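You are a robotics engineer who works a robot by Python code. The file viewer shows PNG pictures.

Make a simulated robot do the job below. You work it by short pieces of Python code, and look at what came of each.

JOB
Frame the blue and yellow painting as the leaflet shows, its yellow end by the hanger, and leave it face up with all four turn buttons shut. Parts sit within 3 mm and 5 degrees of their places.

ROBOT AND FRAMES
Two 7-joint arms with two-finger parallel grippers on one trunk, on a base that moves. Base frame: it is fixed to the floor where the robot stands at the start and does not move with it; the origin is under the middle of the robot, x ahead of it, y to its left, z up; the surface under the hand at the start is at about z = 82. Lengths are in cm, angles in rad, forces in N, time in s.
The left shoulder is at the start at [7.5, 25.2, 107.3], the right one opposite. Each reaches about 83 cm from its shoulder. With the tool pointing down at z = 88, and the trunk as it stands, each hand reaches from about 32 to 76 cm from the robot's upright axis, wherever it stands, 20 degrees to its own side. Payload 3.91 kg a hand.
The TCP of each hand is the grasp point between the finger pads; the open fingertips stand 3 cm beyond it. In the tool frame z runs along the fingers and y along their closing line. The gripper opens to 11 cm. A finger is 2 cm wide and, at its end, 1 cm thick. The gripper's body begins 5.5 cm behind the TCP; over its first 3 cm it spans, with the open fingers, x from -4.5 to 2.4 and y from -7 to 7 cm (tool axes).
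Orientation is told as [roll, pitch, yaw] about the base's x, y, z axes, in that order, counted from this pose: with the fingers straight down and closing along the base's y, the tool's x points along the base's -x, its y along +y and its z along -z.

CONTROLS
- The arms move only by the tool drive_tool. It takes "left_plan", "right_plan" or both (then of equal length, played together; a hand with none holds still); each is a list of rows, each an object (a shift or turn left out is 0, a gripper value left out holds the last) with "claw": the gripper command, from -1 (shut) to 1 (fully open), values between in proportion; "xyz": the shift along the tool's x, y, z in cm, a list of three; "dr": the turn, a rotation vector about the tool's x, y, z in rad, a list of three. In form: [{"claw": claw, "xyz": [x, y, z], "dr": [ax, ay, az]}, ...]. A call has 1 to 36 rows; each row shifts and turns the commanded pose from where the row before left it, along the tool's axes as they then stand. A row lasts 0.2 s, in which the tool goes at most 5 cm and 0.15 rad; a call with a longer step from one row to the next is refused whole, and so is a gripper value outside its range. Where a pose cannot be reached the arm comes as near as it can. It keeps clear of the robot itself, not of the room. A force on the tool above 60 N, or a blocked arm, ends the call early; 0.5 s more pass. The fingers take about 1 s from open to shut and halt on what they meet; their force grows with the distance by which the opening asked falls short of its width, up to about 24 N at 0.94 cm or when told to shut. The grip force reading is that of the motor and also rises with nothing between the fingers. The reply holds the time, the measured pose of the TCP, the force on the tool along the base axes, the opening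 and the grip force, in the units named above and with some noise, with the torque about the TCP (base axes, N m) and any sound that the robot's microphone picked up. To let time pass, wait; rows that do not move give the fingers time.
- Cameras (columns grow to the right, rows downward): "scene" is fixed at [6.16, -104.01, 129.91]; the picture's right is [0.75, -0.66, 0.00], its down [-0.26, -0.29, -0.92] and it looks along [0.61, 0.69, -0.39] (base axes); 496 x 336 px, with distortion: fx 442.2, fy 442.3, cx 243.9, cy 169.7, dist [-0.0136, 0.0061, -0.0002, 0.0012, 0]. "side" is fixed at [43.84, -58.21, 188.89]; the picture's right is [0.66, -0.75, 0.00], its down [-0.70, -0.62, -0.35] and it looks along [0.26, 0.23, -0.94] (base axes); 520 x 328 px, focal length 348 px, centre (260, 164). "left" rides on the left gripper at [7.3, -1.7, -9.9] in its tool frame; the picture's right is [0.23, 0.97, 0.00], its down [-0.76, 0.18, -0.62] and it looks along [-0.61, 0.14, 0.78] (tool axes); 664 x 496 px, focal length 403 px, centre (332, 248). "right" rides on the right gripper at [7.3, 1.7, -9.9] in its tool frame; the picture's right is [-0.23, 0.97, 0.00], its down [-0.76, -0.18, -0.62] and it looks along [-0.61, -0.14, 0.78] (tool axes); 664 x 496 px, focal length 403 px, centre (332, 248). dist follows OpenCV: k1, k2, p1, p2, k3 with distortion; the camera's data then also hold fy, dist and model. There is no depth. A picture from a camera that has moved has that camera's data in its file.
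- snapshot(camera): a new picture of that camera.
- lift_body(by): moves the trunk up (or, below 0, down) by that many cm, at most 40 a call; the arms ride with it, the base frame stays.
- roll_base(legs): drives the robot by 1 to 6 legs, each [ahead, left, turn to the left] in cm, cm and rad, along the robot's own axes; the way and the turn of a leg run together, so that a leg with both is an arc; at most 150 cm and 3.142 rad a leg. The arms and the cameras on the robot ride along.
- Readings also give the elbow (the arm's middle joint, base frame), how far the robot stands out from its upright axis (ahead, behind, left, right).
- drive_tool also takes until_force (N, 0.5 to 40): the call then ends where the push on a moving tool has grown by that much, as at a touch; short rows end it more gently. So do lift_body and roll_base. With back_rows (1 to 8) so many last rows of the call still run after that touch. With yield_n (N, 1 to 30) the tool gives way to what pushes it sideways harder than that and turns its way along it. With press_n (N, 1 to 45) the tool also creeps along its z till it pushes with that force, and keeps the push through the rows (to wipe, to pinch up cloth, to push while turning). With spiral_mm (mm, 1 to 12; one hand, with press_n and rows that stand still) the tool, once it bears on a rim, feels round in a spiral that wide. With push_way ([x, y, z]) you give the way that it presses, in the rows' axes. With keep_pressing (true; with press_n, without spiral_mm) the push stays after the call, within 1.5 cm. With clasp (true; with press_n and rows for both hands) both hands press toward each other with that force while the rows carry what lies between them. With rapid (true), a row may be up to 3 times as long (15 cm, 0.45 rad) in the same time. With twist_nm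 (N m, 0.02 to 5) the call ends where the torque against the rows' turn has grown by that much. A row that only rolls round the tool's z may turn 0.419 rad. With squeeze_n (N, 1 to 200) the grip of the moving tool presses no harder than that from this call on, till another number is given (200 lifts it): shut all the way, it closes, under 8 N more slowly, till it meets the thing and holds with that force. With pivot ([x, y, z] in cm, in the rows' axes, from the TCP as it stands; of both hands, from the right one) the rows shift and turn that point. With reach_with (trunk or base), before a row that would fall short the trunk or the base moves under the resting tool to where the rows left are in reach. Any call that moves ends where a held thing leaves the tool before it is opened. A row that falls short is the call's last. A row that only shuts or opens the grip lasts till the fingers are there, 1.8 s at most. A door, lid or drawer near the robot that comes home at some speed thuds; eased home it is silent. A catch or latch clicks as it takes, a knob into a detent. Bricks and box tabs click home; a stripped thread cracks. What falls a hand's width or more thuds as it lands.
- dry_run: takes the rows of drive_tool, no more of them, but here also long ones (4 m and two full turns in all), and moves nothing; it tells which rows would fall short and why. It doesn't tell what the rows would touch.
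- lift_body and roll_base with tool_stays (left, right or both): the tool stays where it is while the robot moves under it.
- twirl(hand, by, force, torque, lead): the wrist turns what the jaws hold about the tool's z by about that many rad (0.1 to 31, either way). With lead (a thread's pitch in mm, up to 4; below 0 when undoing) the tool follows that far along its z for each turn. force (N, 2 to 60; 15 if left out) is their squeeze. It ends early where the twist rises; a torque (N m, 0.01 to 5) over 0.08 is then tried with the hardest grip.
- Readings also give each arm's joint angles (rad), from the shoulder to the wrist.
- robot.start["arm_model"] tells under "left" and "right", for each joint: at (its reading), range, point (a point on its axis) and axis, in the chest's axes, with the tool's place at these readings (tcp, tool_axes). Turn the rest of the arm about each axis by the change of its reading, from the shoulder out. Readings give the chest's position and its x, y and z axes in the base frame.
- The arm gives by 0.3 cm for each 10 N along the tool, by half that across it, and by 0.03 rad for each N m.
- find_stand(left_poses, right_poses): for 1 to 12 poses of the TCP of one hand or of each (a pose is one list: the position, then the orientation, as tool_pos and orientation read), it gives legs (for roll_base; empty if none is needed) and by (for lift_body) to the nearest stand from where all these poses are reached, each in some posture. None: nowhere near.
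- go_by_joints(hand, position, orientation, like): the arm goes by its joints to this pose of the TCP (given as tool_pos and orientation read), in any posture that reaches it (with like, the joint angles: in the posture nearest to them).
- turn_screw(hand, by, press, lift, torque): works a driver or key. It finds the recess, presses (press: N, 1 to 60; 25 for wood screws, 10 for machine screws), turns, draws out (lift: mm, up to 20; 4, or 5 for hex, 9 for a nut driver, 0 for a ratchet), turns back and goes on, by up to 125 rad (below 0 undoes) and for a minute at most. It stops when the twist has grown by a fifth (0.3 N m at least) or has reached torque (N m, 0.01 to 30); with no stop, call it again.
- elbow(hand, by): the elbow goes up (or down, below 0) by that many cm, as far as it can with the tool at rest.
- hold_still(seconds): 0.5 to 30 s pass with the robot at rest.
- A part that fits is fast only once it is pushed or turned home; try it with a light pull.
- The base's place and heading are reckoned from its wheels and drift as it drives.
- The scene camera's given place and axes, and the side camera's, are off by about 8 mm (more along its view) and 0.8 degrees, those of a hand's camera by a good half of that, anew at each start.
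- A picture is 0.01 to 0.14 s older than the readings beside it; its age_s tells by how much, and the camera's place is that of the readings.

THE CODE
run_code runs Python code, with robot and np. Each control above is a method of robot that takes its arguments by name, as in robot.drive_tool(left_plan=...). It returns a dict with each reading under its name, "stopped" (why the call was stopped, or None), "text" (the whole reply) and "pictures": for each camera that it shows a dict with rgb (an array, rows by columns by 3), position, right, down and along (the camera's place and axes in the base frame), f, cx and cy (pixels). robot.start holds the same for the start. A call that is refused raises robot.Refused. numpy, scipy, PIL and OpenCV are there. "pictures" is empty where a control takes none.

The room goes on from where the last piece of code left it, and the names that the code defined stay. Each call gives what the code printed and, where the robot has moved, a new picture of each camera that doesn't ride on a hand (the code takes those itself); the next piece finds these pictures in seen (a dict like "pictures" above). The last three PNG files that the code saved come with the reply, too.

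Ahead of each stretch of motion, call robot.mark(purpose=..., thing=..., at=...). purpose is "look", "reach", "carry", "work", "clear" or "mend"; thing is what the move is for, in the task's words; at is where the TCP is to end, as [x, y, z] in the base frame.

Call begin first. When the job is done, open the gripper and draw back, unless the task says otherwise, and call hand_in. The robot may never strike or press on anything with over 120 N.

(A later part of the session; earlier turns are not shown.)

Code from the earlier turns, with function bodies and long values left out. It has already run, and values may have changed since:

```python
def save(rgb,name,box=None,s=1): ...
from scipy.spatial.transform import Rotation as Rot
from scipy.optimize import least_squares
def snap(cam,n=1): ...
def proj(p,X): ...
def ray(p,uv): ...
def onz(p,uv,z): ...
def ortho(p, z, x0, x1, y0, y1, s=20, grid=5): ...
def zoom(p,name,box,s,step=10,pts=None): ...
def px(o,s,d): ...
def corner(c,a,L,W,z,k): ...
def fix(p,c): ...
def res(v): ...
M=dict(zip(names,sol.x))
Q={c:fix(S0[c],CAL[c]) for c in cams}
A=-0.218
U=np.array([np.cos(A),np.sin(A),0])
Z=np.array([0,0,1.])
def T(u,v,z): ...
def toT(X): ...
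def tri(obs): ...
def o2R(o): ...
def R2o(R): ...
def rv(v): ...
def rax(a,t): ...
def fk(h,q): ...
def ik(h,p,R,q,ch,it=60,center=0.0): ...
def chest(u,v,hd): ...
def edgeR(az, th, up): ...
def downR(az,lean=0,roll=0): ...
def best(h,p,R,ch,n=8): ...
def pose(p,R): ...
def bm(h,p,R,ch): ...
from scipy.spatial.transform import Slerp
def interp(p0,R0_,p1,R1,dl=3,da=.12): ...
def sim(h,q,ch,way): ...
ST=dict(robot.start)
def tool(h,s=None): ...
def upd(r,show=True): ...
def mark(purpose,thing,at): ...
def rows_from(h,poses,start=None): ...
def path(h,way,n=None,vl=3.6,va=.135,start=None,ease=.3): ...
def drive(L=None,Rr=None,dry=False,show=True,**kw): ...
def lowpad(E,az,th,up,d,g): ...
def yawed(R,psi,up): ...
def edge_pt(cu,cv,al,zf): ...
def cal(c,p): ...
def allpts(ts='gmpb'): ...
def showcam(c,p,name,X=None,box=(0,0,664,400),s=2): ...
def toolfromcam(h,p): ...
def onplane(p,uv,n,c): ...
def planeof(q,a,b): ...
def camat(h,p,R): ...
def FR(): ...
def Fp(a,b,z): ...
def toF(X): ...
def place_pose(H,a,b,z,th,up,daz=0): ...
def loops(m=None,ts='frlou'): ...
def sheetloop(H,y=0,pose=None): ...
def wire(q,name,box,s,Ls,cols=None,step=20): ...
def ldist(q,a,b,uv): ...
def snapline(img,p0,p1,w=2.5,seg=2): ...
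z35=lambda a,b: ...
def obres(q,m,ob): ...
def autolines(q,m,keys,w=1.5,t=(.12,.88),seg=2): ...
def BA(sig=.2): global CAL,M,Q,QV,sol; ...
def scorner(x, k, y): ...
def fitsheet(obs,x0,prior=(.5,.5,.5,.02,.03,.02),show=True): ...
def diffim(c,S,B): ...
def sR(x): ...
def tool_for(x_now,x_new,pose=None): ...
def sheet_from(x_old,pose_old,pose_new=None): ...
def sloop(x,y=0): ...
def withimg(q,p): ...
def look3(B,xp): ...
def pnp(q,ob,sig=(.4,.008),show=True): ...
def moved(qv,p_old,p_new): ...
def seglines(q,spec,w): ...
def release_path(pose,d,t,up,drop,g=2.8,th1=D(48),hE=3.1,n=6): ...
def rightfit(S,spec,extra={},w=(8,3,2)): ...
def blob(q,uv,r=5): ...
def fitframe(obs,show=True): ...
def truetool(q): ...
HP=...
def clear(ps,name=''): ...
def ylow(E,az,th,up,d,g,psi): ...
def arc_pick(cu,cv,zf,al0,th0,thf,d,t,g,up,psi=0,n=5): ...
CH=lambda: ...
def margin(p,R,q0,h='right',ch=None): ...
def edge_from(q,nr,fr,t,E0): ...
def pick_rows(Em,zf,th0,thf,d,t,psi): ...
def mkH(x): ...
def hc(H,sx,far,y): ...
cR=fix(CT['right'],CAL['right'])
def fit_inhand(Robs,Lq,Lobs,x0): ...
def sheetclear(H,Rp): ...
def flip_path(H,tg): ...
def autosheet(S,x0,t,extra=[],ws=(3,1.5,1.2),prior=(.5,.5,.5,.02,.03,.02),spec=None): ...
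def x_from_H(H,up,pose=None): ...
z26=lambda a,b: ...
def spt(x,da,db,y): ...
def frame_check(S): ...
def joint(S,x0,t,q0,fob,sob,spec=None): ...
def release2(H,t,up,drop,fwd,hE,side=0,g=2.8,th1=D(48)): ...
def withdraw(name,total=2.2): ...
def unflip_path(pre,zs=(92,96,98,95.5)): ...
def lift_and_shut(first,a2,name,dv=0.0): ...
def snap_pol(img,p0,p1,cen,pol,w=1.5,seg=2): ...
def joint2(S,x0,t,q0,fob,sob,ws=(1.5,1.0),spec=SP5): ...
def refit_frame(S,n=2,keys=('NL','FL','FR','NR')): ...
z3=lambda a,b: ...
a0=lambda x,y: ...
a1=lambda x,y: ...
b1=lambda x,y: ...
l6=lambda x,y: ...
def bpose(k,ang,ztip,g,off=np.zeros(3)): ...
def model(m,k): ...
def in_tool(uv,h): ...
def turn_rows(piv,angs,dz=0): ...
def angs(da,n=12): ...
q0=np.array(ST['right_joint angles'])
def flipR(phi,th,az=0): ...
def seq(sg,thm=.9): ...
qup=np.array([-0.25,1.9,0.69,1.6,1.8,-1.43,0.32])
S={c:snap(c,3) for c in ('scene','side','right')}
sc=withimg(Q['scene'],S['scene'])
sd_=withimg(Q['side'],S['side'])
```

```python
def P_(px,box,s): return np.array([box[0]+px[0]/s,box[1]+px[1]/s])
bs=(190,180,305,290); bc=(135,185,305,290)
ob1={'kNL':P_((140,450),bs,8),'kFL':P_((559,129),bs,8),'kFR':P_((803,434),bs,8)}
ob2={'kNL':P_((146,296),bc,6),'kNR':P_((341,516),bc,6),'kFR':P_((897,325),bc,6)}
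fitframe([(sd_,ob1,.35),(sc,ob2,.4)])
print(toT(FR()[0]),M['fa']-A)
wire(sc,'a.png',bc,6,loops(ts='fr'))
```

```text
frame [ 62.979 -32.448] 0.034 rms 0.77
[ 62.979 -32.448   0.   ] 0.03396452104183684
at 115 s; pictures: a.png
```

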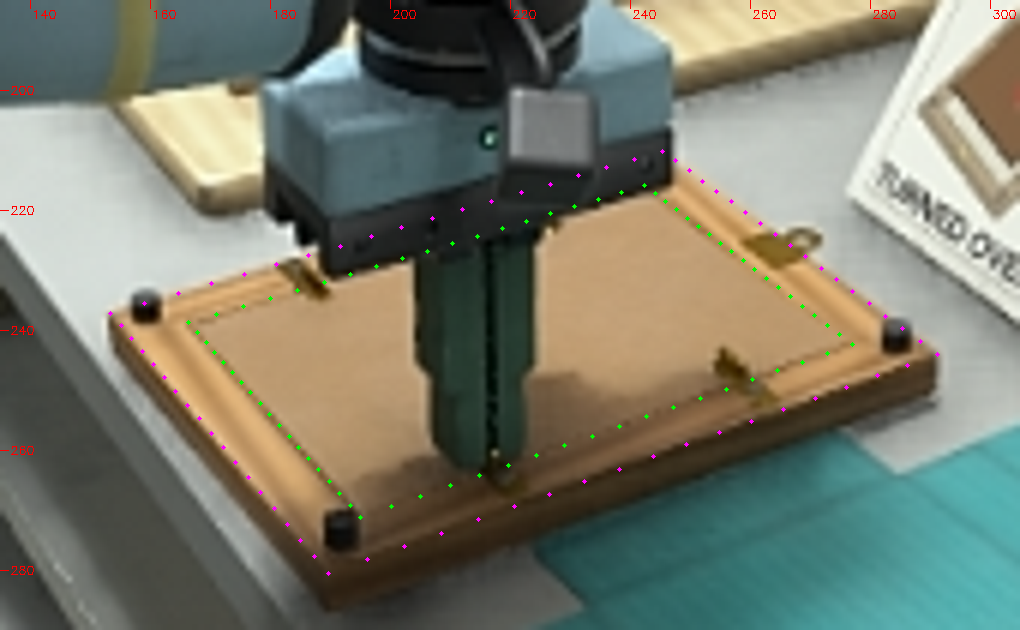

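```python
p,R=tool('right')
Rh=downR(0); th=T(75.8,-32.05,86.9)
rows=[(p+.05*Z,R,1.8),(p+.3*Z,R,1.8)]+path('right',[(p+2.2*Z+(th-p)*.04,R,1.8),((p+th)/2+3.2*Z,downR(.75),8),(th+2.0*Z-.5*U,Rh,8),(th,Rh,8)],start=(p+.3*Z,R))
print(len(rows)); clear(rows); d=drive(Rr=rows,dry=True)
print(np.array([np.r_[toT(x[0]),x[2]] for x in rows]).round(1))
assert 'every row' in d['text']
mark('reach','frame',th)
r=drive(Rr=rows)
q=snap('right',2); save(q['rgb'],'a.png',None,1.5)
S={c:snap(c,2) for c in ('scene','side')}; zoom(S['scene'],'b.png',(135,165,325,290),5); zoom(S['side'],'c.png',bs,8)
```

```text
16
 lowest body z over table 92.4, leaflet gap 3.5
every row is in reach
[[ 58.7 -38.2  87.    1.8]
 [ 58.7 -38.2  87.2   1.8]
 [ 59.1 -38.   88.8   1.8]
 [ 60.  -37.7  89.4   8. ]
 [ 61.3 -37.3  89.7   8. ]
 [ 62.7 -36.8  89.9   8. ]
 [ 64.  -36.3  90.    8. ]
 [ 65.4 -35.8  90.1   8. ]
 [ 66.8 -35.3  90.1   8. ]
 [ 68.3 -34.7  90.1   8. ]
 [ 70.  -33.9  90.    8. ]
 [ 71.7 -33.2  89.9   8. ]
 [ 73.3 -32.5  89.6   8. ]
 [ 74.7 -32.1  89.2   8. ]
 [ 75.5 -32.   88.5   8. ]
 [ 75.8 -32.   86.9   8. ]]
t 119.3 stopped: None
  left T [67.81  3.83 94.15] o [-0.008, -0.351, -0.745] F [-0.8, -0.1, 0.3] M [-0.03, 0.01, 0.0] gap 0.01 grip 19.1 q [ 2.22 -0.14 -1.55  1.25 -1.73  1.36 -2.33]
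  right T [ 75.43 -32.08  87.02] o [-0.002, 0.003, -0.22] F [-0.5, 0.4, -0.9] M [0.0, -0.02, 0.01] gap 7.98 grip 0.1 q [-0.7   2.17  0.95  1.12  1.89 -1.34  0.14]
at 119 s; pictures: scene, side, a.png, b.png, c.png
```

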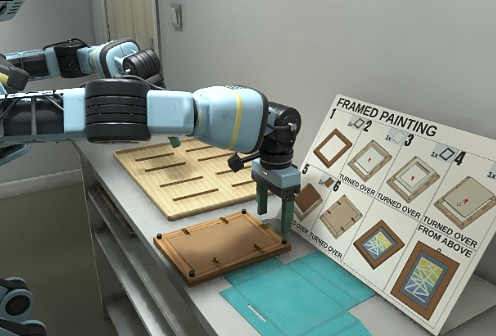

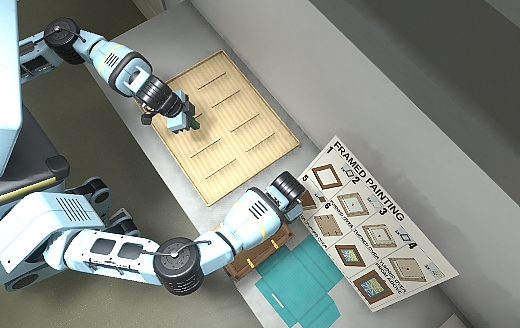

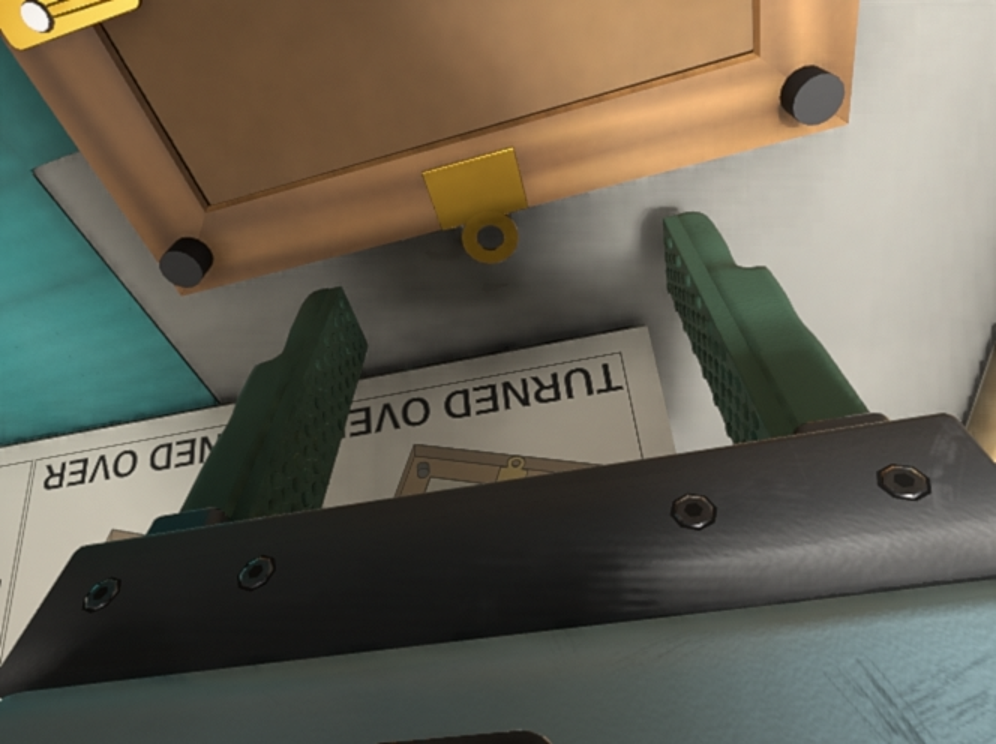

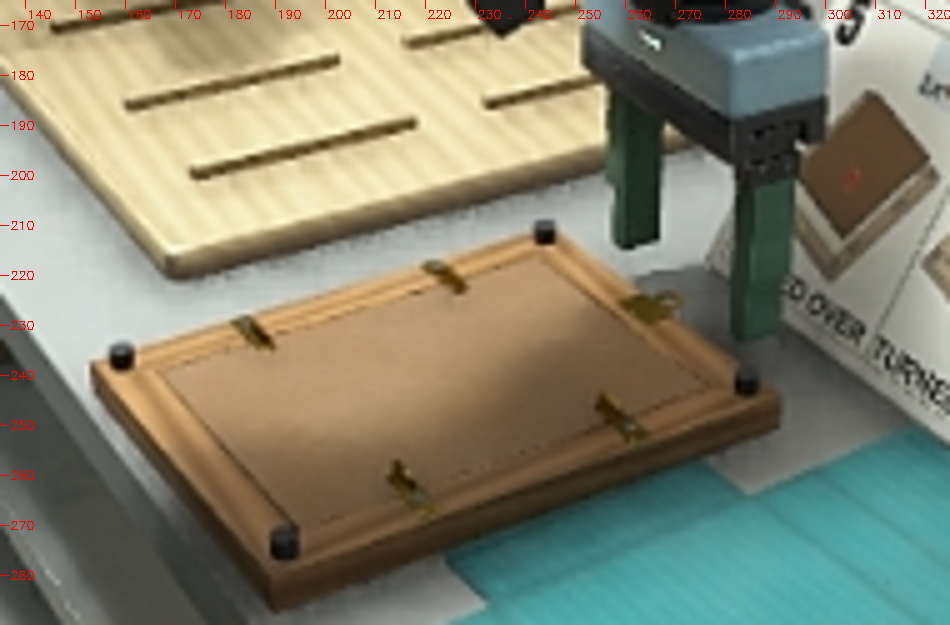

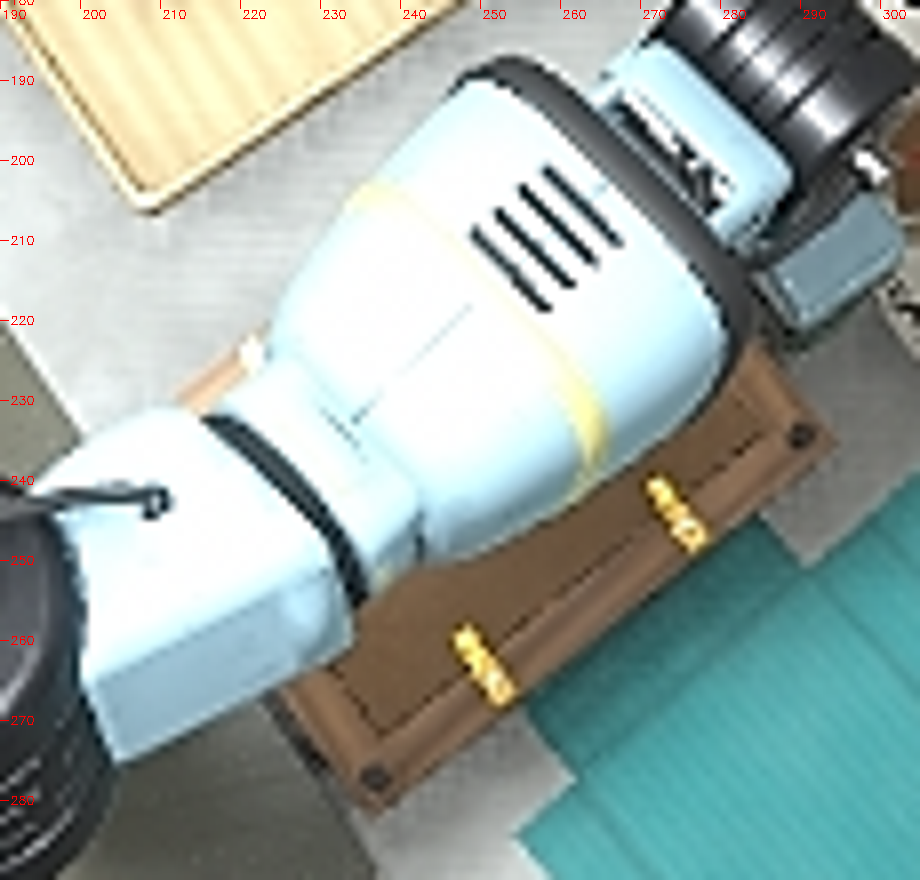

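```python
for h in (-.3,-.1,.1,.3):
    a=in_tool(np.array([816,96])/1.5,h); b=in_tool(np.array([183,266])/1.5,h); print(h,a.round(2),b.round(2),np.linalg.norm(a-b))
for h in (.6,.8,1.):
    a=in_tool(np.array([849,122])/1.5,h); b=in_tool(np.array([181,295])/1.5,h); print(h,a.round(2),b.round(2),np.linalg.norm(a-b))
```

```text
-0.3 [3.06 7.12 2.7 ] [ 2.49 -7.4   2.7 ] 14.527007272713595
-0.1 [2.99 7.2  2.9 ] [ 2.41 -7.54  2.9 ] 14.750712776475087
0.1 [2.92 7.28 3.1 ] [ 2.33 -7.68  3.1 ] 14.974418280236575
0.3 [2.84 7.37 3.3 ] [ 2.25 -7.82  3.3 ] 15.198123783998069
0.6 [2.01 8.26 3.6 ] [ 1.36 -8.55  3.6 ] 16.819165376853384
0.8 [1.93 8.35 3.8 ] [ 1.27 -8.7   3.8 ] 17.06138353568238
1.0 [1.84 8.45 4.  ] [ 1.18 -8.84  4.  ] 17.30360169451139
at 119 s; pictures: none, as the robot has not moved
```

```python
p,R=tool('right'); R1=downR(0)
a=p+.1*U-.8*Z; b=p+.1*U-1.4*Z; e=b-5.65*U
rows=[(a,R1),(b,R1)]+[(b+(e-b)*s,R1) for s in(.15,.4,.65,.87,1)]
clear(rows); print(toT(e))
mark('work','frame',e)
r=drive(Rr=rows,until_force=9)
q=snap('right',2); save(q['rgb'],'a.png',None,1.5)
S={c:snap(c,2) for c in ('scene','side')}; zoom(S['scene'],'b.png',(115,175,325,310),5); zoom(S['side'],'c.png',(180,180,305,300),8)
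```

```text
lowest body z over table 91.1, leaflet gap 3.1
[ 69.885 -32.085  85.62 ]
t 122.5 stopped: None
  left T [67.81  3.83 94.14] o [-0.008, -0.351, -0.745] F [0.4, -0.4, 0.4] M [-0.05, -0.01, 0.0] gap 0.01 grip 18.9 q [ 2.22 -0.14 -1.55  1.25 -1.73  1.36 -2.33]
  right T [ 70.1  -32.    85.48] o [0.004, -0.007, -0.221] F [0.6, 0.7, 0.9] M [-0.01, 0.0, 0.0] gap 7.99 grip 0.3 q [-0.61  1.99  0.9   1.42  1.79 -1.3   0.26]
at 123 s; pictures: scene, side, a.png, b.png, c.png
```

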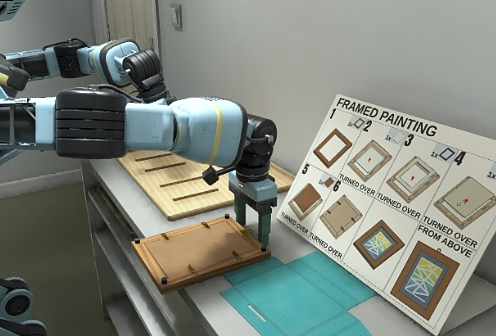

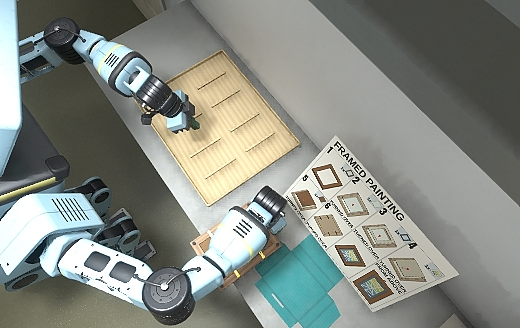

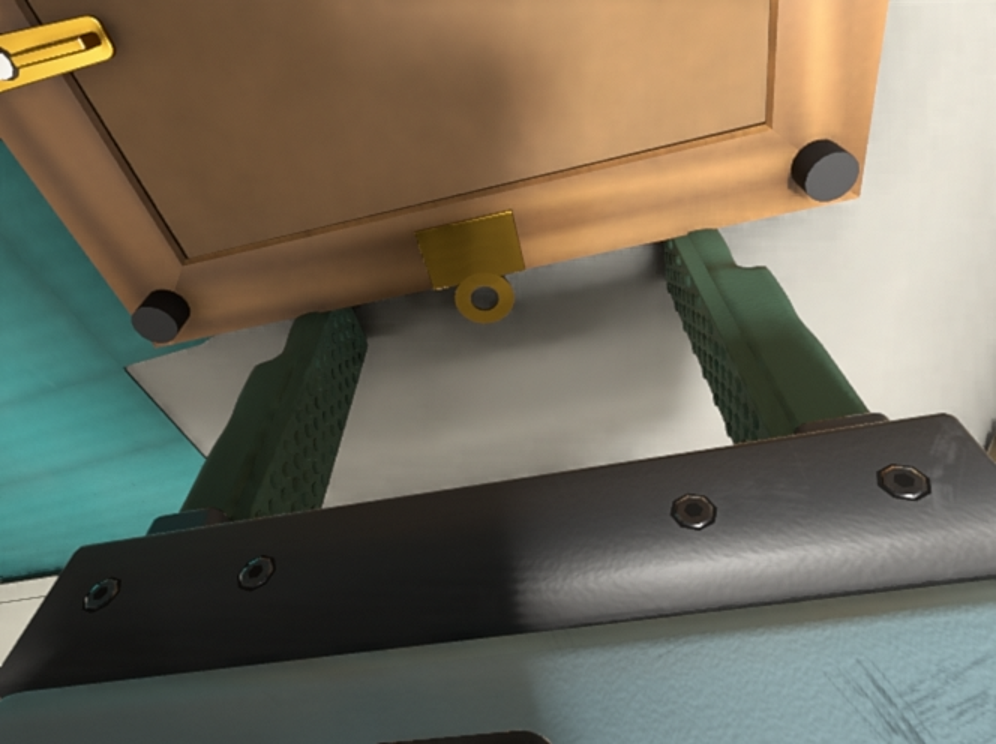

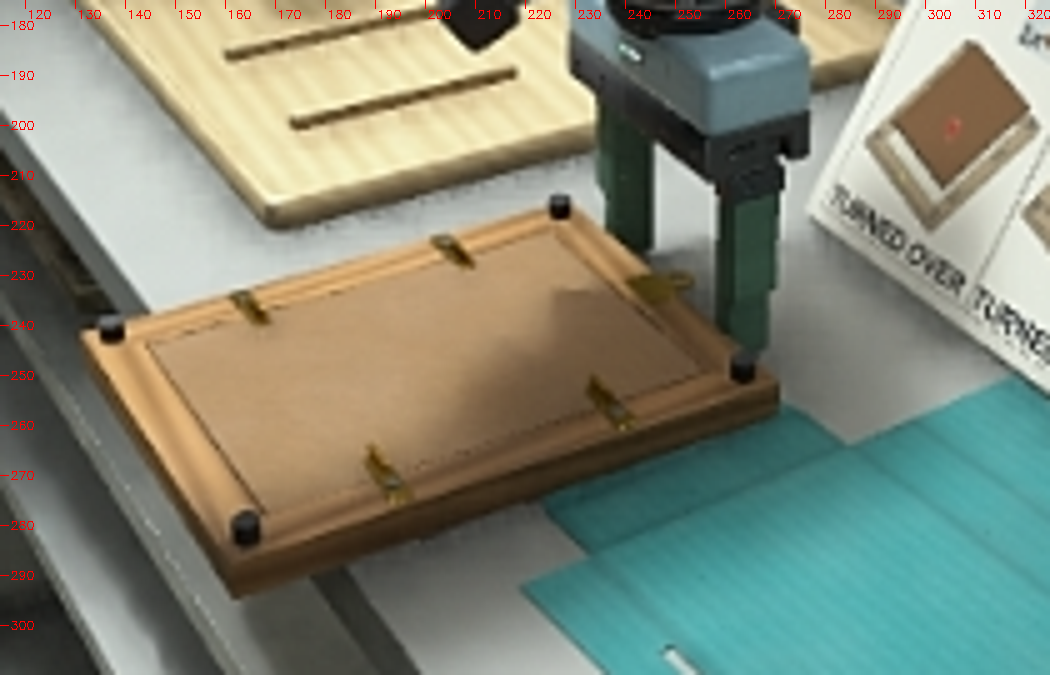

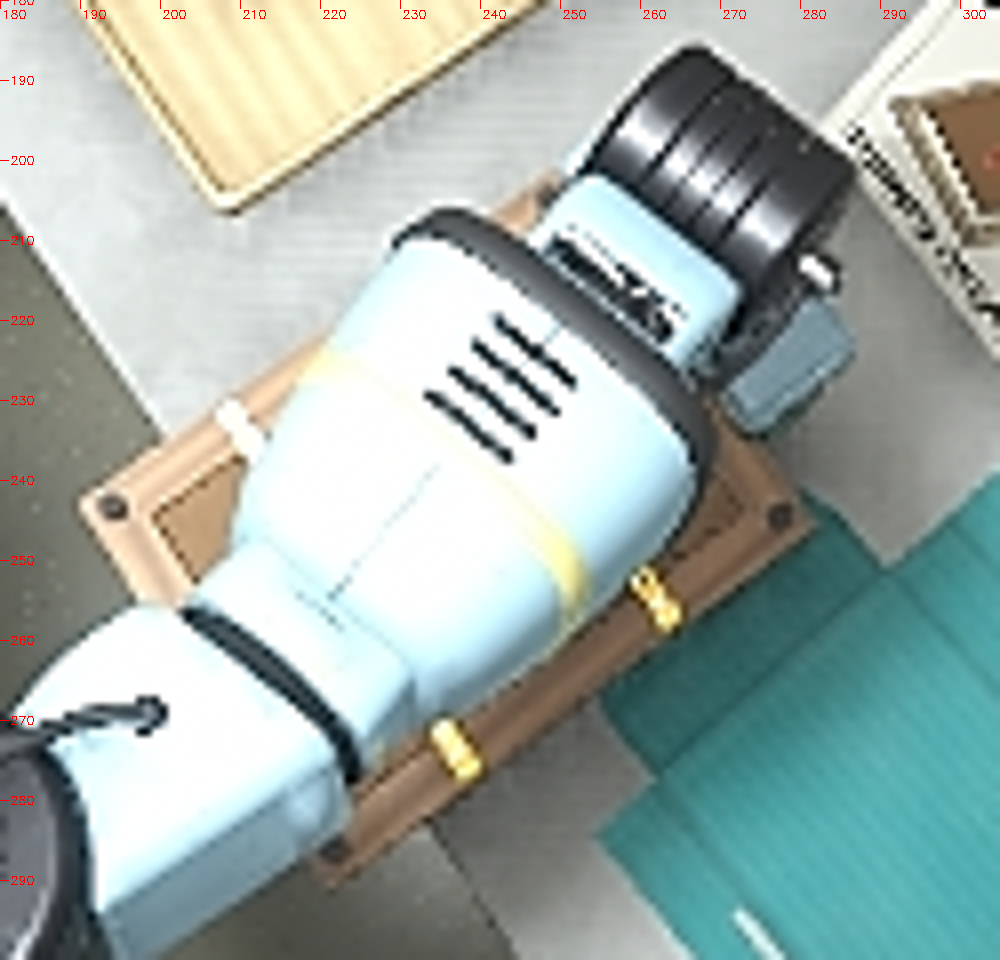

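```python
p,R=tool('right')
e=p+6*Z-1.0*U
mark('clear','frame',e)
r=drive(Rr=[(p+.5*U+.5*Z,R),(p+.6*U+2.5*Z,R),(p-.2*U+4.8*Z,R),(e,R)])
mark('reach','frame',e+16*np.array([-.991,.135,0]))
r=upd(robot.roll_base(legs=[[-16,0,0]])); print(r['text'])
S={c:snap(c,3) for c in ('scene','side','right')}
save(S['right']['rgb'],'a.png',None,1.5)
```

```text
t 123.7 stopped: None
  left T [67.79  3.83 94.16] o [-0.008, -0.351, -0.745] F [-0.5, 0.4, -0.2] M [0.01, 0.01, 0.0] gap 0.01 grip 19.0 q [ 2.22 -0.14 -1.55  1.25 -1.73  1.36 -2.33]
  right T [ 69.15 -31.89  91.47] o [0.006, -0.008, -0.219] F [0.1, 0.0, 0.0] M [0.0, 0.0, -0.01] gap 7.98 grip 0.1 q [-0.5   1.95  0.95  1.47  1.77 -1.46  0.29]
t 125.4 stopped: None
  left T [51.63  2.44 94.32] o [0.002, -0.347, -0.749] F [-0.7, 0.0, -0.6] M [0.01, 0.03, -0.01] gap 0.01 grip 18.3 q [ 2.22 -0.15 -1.55  1.25 -1.73  1.36 -2.34]
  right T [ 52.73 -33.11  91.51] o [0.008, -0.005, -0.22] F [-0.5, 0.4, -0.5] M [-0.01, -0.02, -0.01] gap 7.98 grip 0.0 q [-0.5   1.95  0.95  1.47  1.78 -1.46  0.29]
t: 125.4
left_tool_pos: [50.94, -8.78, 94.32]
left_orientation: [0.002, -0.347, -0.749]
left_contact_force: [-0.7, 0.0, -0.6]
left_moment: [0.01, 0.03, -0.01]
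left_finger_gap: 0.01
left_grip_force: 18.3
left_joint angles: [2.222, -0.147, -1.552, 1.248, -1.726, 1.363, -2.335]
left_elbow: [41.88, 25.96, 110.41]
right_tool_pos: [44.32, -43.73, 91.51]
right_orientation: [0.008, -0.005, -0.22]
right_contact_force: [-0.5, 0.4, -0.5]
right_moment: [-0.01, -0.02, -0.01]
right_finger_gap: 7.98
right_grip_force: 0.0
right_joint angles: [-0.496, 1.95, 0.951, 1.468, 1.775, -1.461, 0.291]
right_elbow: [13.57, -43.04, 113.26]
trunk travel left (down, up): [-33.7, 17.8]
robot x, y, heading: [0.69, 14.58, -0.138]
stands out: [56.8, 31.0, 31.4, 62.0]
chest position: [6.03, 13.57, 108.43]
chest axes: [[0.8444, -0.1155, -0.523], [0.1355, 0.9908, 0.0], [0.5182, -0.0708, 0.8523]]
at 125 s; pictures: scene, side, a.png
```

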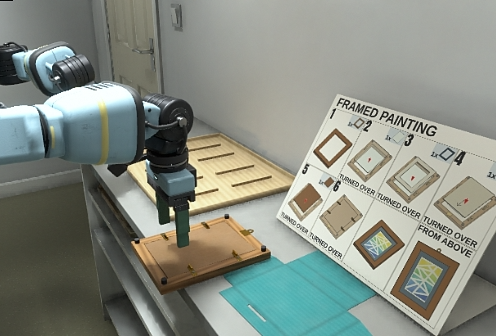

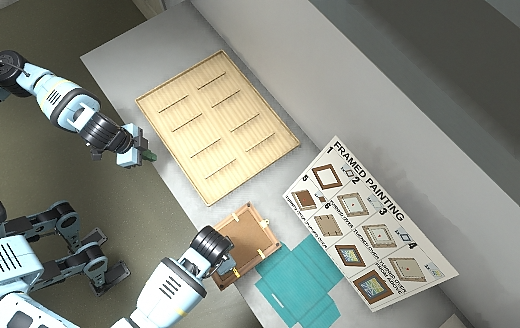

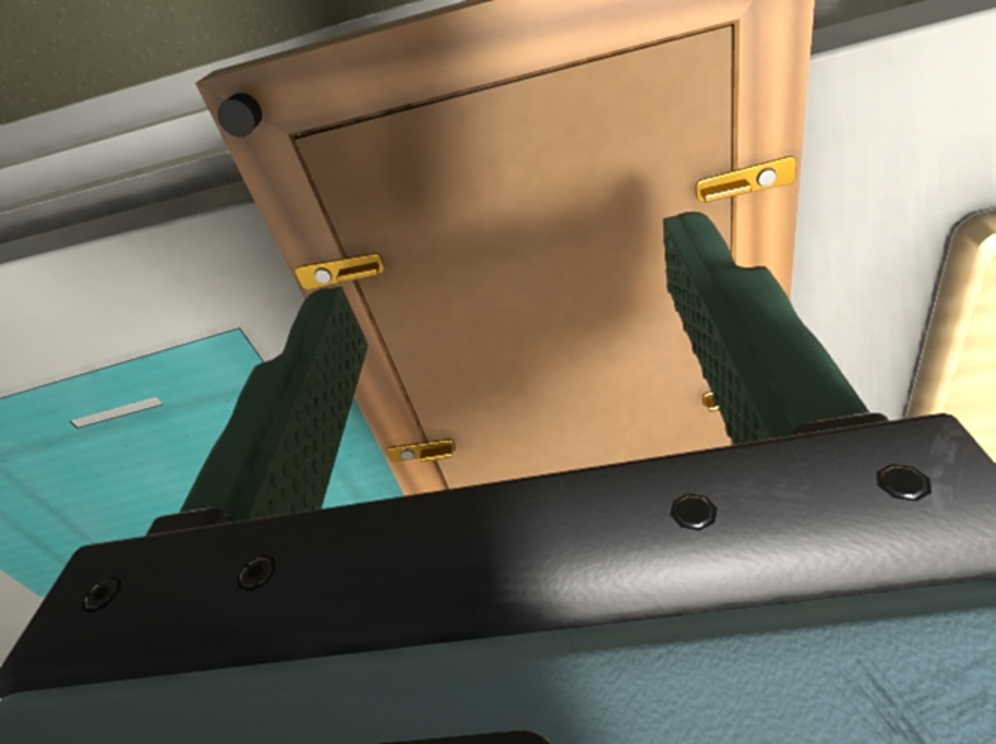

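```python
sc=withimg(Q['scene'],S['scene']); sd_=withimg(Q['side'],S['side'])
b1=(180,180,305,300); b2=(115,175,325,310)
ob1={'kNL':P_((113,507),b1,8),'kNR':P_((333,847),b1,8),'kFR':P_((781,516),b1,8)}
ob2={'kNL':P_((111,320),b2,5),'kNR':P_((246,517),b2,5),'kFR':P_((743,360),b2,5),'kFL':P_((560,199),b2,5)}
fitframe([(sd_,ob1,.35),(sc,ob2,.4)])
p,R=tool('right')
pts3=[Fp(-4.5,-7.4,83.45),Fp(-4.5,7.4,83.45),Fp(4.5,-7.4,83.45),model(M,'kNR'),model(M,'fNR'),model(M,'rNL'),model(M,'rNR')]
px=np.array([(322,275.5),(767,177),(407,454.5),(237,117),(196,83),(737,20),(290,133)])/1.5
def fit_hand(pts3,px,rot=False):
    p,R=tool('right'); pts3=np.array(pts3)
    def f(x):
        R1=rv(x[3:])@R; return np.r_[(proj(cR,(pts3-p-x[:3])@R1)-px).ravel(),x[3:]*(30 if rot else 3000)]
    s=least_squares(f,np.zeros(6)); print('true - reported (table axes)',toT(s.x[:3]).round(2),'rot',toT(s.x[3:]).round(3),'rms',np.sqrt(np.mean(s.fun[:-3]**2)).round(2)); return s.x
fit_hand(pts3,px); OFF=fit_hand(pts3,px,True)
wire(sc,'b.png',b2,5,loops(ts='fr'))
```

```text
frame [ 58.333 -32.305] -0.0026 rms 0.45
true - reported (table axes) [ 0.13 -0.03 -0.12] rot [ 0.  0. -0.] rms 1.08
true - reported (table axes) [ 0.18 -0.05 -0.11] rot [ 0.003  0.005 -0.003] rms 0.96
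at 125 s; pictures: b.png
```

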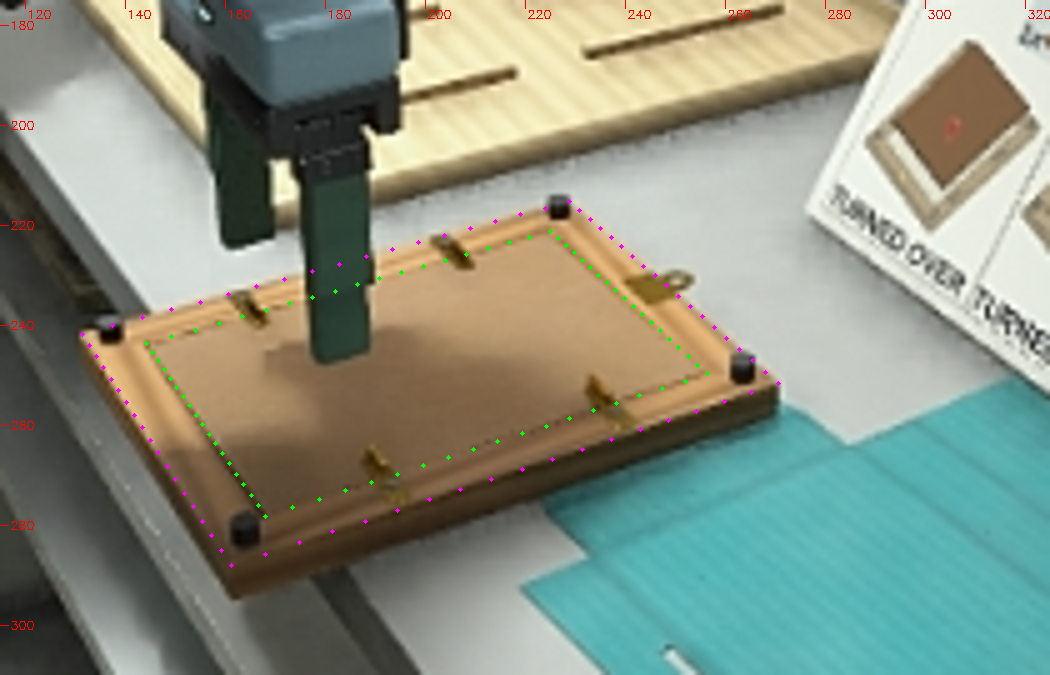

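```python
p,R=tool('right'); Rg=edgeR(0,0,1)
sl=lambda s: Slerp([0,1],Rot.from_matrix([R,Rg]))(s).as_matrix()
pre=T(43.0,-32.27,82.6)
rows=path('right',[(T(45.5,-32.7,88.8),sl(.45),4.6),(T(42.6,-32.3,83.8),sl(.88),4.6),(pre,Rg,4.6)])
def tips(x):
    g=x[2] if len(x)>2 and x[2] is not None else 1.4
    return toT(np.array([x[0]+x[1]@np.array([a,s*(g/2+b),c]) for a in(-1,1) for s in(-1,1) for b in(0,1.3) for c in(3,0,-5)]))
def dframe(P): return np.hypot(np.maximum(47.4-P[:,0],0),np.maximum(P[:,2]-84.0,0)).min()
print(len(rows),[round(dframe(tips(x)),1) for x in rows]); clear(rows)
d=drive(Rr=rows,dry=True)
sq=seq(-1)[5:]
d=drive(Rr=rows+[(x[1],x[2]) for x in sq],dry=True)
q=sim('right',np.array(ST['right_joint angles']),CH(),[('a',x[0],x[1]) for x in rows[3::4]]+sq)
```

```text
16 [np.float64(4.3), np.float64(3.8), np.float64(3.1), np.float64(2.4), np.float64(1.8), np.float64(1.6), np.float64(1.0), np.float64(0.9), np.float64(1.1), np.float64(1.4), np.float64(1.8), np.float64(2.0), np.float64(2.0), np.float64(1.9), np.float64(1.6), np.float64(1.4)]
 lowest body z over table 96.1, leaflet gap 26.4
every row is in reach
every row is in reach
   a [-0.38  1.59  0.94  1.77  1.72 -1.23  0.54] min 0.61 err 0.0 elbow [ 13. -43. 108.]
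   a [-0.32  1.15  0.9   2.03  1.58 -0.86  0.76] min 0.48 err 0.0 elbow [  2. -42.  99.]
   a [-0.23  0.75  0.69  2.13  1.41 -0.41  0.89] min 0.38 err 0.0 elbow [ -6. -36.  89.]
   a [-0.08  0.49  0.51  2.09  1.36 -0.09  0.89] min 0.38 err 0.0 elbow [ -7. -29.  83.]
   grasp [ 0.12  0.42  0.5   2.02  1.22 -0.24  0.93] min 0.46 err 0.0 elbow [ -2. -26.  79.]
   lift [ 0.44  0.56  0.6   2.2   0.75 -1.07  1.35] min 0.32 err 0.0 elbow [  8. -29.  80.]
   r45 [ 0.8   1.28  0.24  2.01  1.12 -1.36  1.2 ] min 0.33 err 0.0 elbow [ 14. -42.  99.]
   r90 [ 1.49  1.3  -0.35  1.82  1.25 -1.59  0.4 ] min 0.42 err 0.0 elbow [ 19. -41. 104.]
   r135 [ 1.24  1.59 -0.45  1.98  1.26 -1.04 -0.22] min 0.49 err 0.0 elbow [ 12. -43. 109.]
   low [ 1.23  1.72 -1.06  2.11 -0.06 -0.49  0.35] min 0.39 err 0.0 elbow [  9. -44. 110.]
   place [ 1.23  1.56 -1.37  1.98 -0.96 -0.78  0.86] min 0.42 err 0.0 elbow [ 12. -43. 105.]
   ramp [ 1.2   1.65 -0.93  2.03  0.87 -0.64 -0.68] min 0.45 err 0.0 elbow [ 11. -44. 109.]
at 125 s; pictures: scene, side
```

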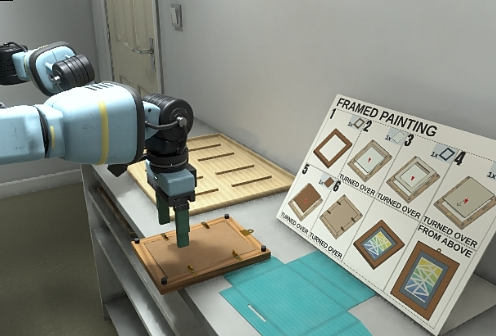

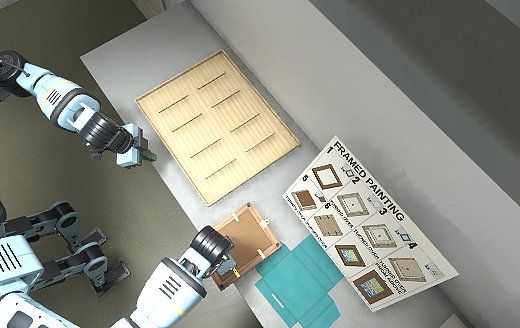

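```python
rows=path('right',[(T(44.6,-32.7,89.8),sl(.45),4.6),(T(42.2,-32.3,84.0),sl(.88),4.6),(pre,Rg,4.6)])
print(len(rows),[float(round(dframe(tips(x)),1)) for x in rows])
d=drive(Rr=rows,dry=True); assert 'every row' in d['text']
mark('reach','frame',T(47.2,-32.3,82.6))
r=drive(Rr=rows)
S={c:snap(c,2) for c in ('scene','side','right')}
save(S['right']['rgb'],'a.png',None,1.5); zoom(S['scene'],'b.png',(40,190,290,336),4); zoom(S['side'],'c.png',(140,180,305,328),6)
```

```text
16 [4.3, 4.0, 3.5, 3.0, 2.8, 2.5, 2.3, 2.2, 2.2, 2.1, 2.3, 2.5, 2.5, 2.2, 1.7, 1.4]
every row is in reach
t 129.0 stopped: None
  left T [51.65  2.45 94.28] o [0.002, -0.347, -0.749] F [0.3, -0.1, 0.3] M [-0.03, -0.03, 0.01] gap 0.01 grip 18.7 q [ 2.22 -0.15 -1.55  1.25 -1.73  1.36 -2.34]
  right T [ 43.12 -32.    82.66] o [1.569, 0.0, -1.792] F [0.5, -0.4, 0.1] M [0.02, 0.03, 0.02] gap 4.54 grip 0.0 q [-0.07  0.48  0.52  2.1   1.28 -0.11  0.95]
at 129 s; pictures: scene, side, a.png, b.png, c.png
```

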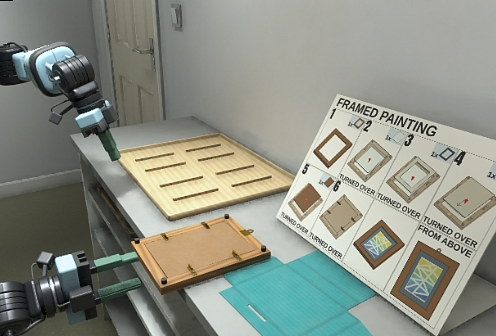

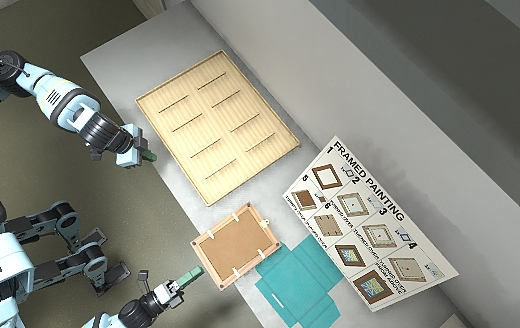

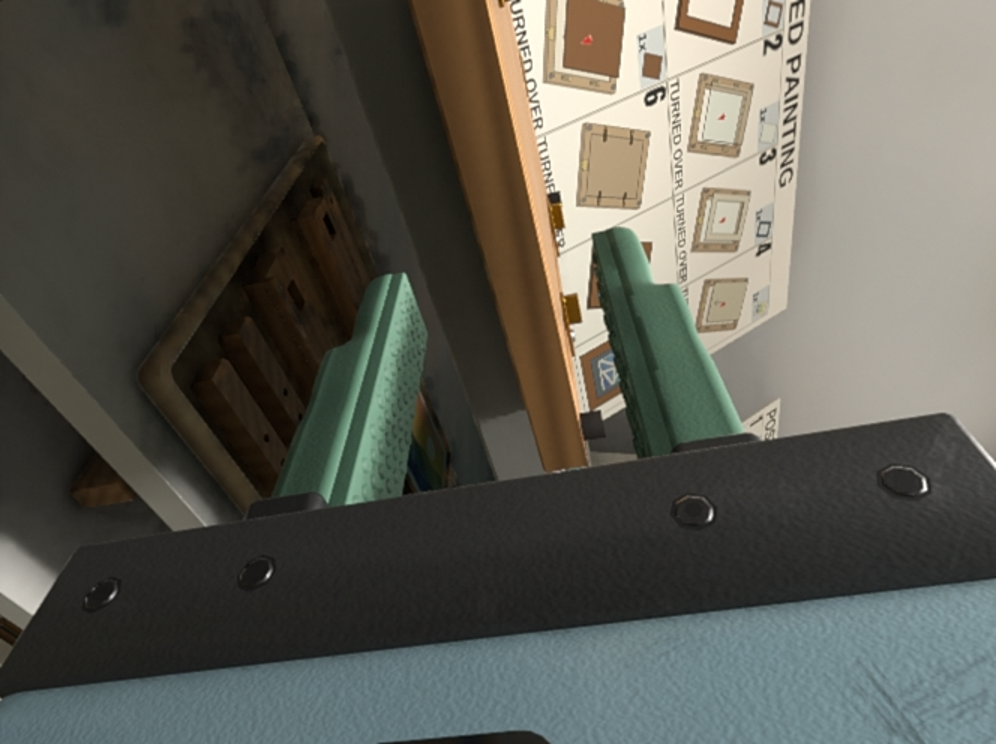

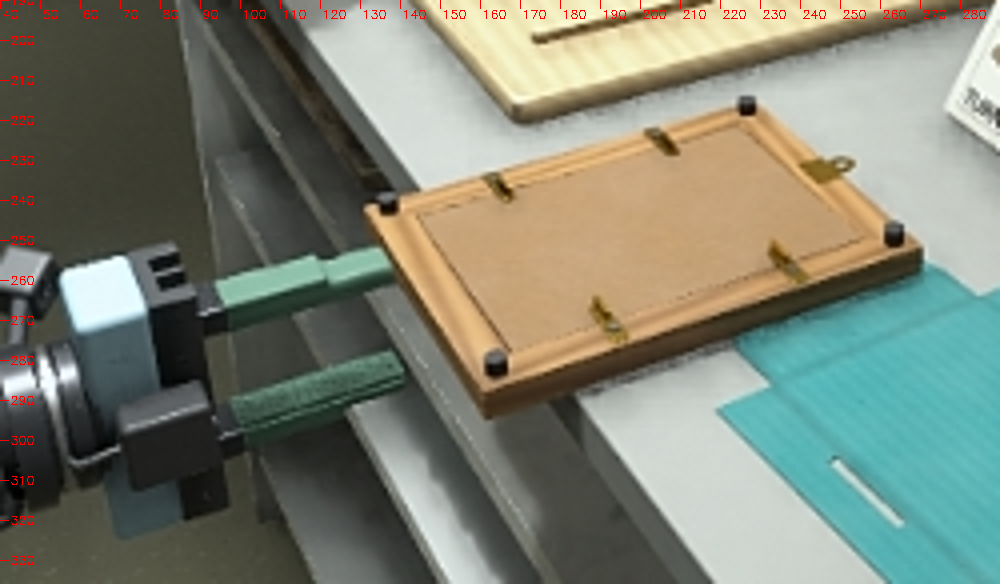

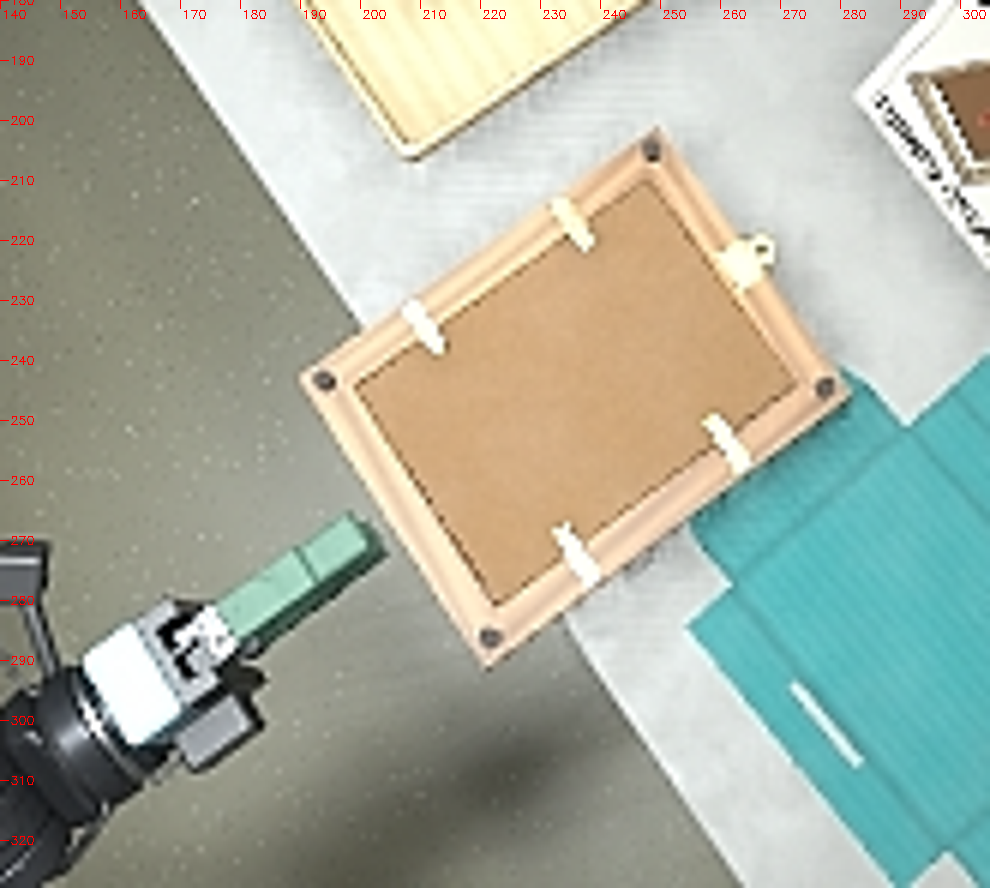

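```python
p,R=tool('right')
sc=withimg(Q['scene'],S['scene']); sd_=withimg(Q['side'],S['side'])
refit_frame(S)
g=ST['right_finger_gap']/2
def fing(p,R,g): return [np.array([p+R@np.array([a,s*(g+b),c]) for a,c in[(-1,3),(1,3),(1,-4),(-1,-4)]]) for s,b in((1,1),(-1,0))]
wire(sc,'b.png',(80,230,200,320),8,fing(p,R,g)); wire(sd_,'c.png',(165,235,245,305),12,fing(p,R,g))
c=cal('right',S['right'])
L=M['fL']/2; W=M['fW']/2
wire(c,'a.png',(230,0,460,330),3,[np.array([Fp(-L,W,81.75),Fp(-L,-W,81.75),Fp(-L,-W,83.2),Fp(-L,W,83.2)])])
```

```text
frame [ 58.347 -32.307] -0.0018 rms 0.72
at 129 s; pictures: b.png, c.png, a.png
```

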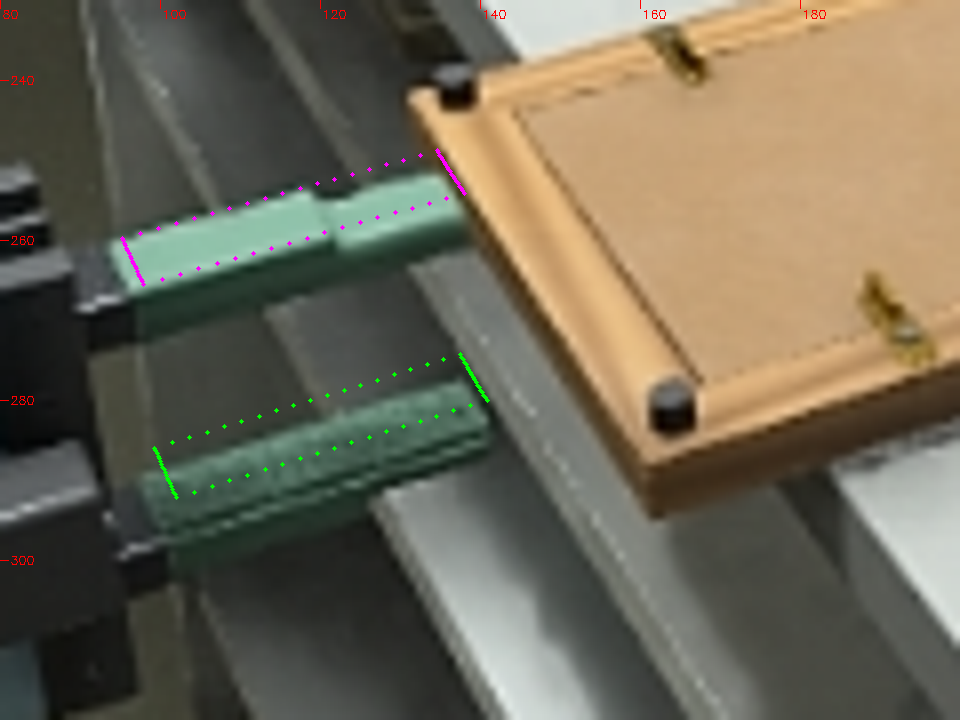

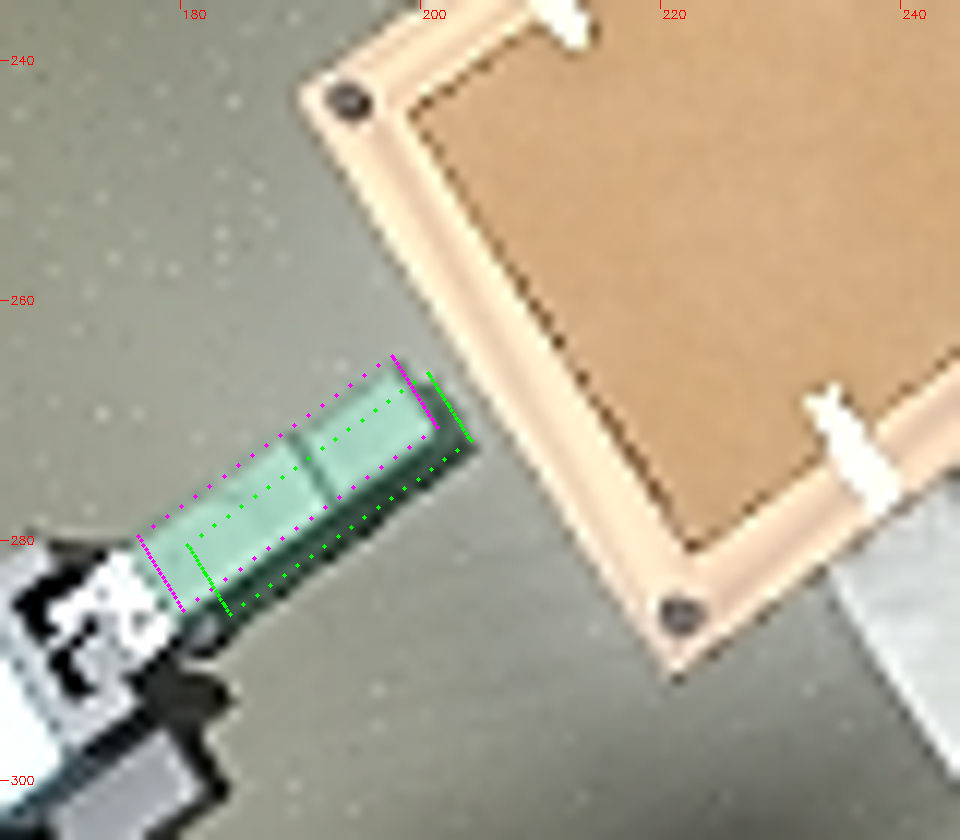

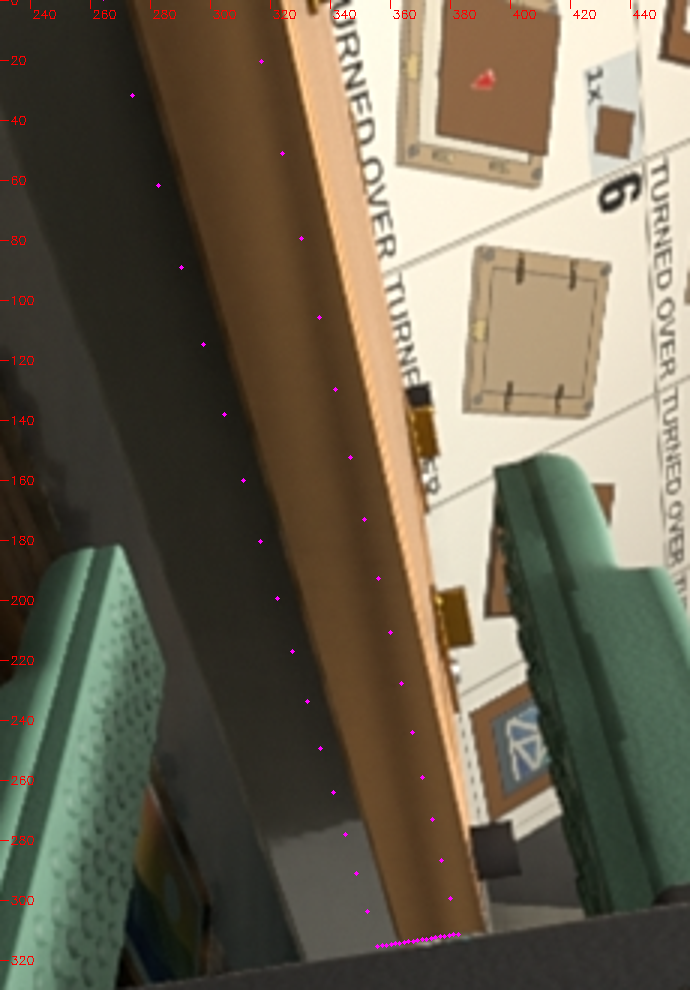

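```python
p,R=tool('right'); gp=T(47.2,-32.15,82.85)
rows=[(p+(gp-p)*s,Rg,g_) for s,g_ in((.25,4.2),(.6,3.6),(.88,3.2),(1,3.0))]
mark('reach','frame',gp)
r=drive(Rr=rows,until_force=5)
S={c:snap(c,2) for c in ('scene','side','right')}
c=cal('right',S['right'])
wire(c,'a.png',(230,0,460,330),3,[np.array([Fp(-L,W,81.75),Fp(-L,-W,81.75),Fp(-L,-W,83.2),Fp(-L,W,83.2)])])
zoom(S['scene'],'b.png',(80,220,220,320),7); zoom(S['side'],'c.png',(165,225,255,305),11)
```

```text
t 131.1 stopped: None
  left T [51.65  2.44 94.27] o [0.002, -0.346, -0.749] F [-0.2, -0.4, -0.1] M [-0.01, 0.0, -0.05] gap 0.01 grip 18.8 q [ 2.22 -0.15 -1.55  1.25 -1.73  1.36 -2.34]
  right T [ 47.24 -32.44  82.84] o [1.567, -0.004, -1.788] F [0.2, 0.0, -0.1] M [-0.02, 0.01, 0.0] gap 3.16 grip 0.0 q [ 0.12  0.45  0.5   2.01  1.18 -0.22  0.99]
at 131 s; pictures: scene, side, a.png, b.png, c.png
```

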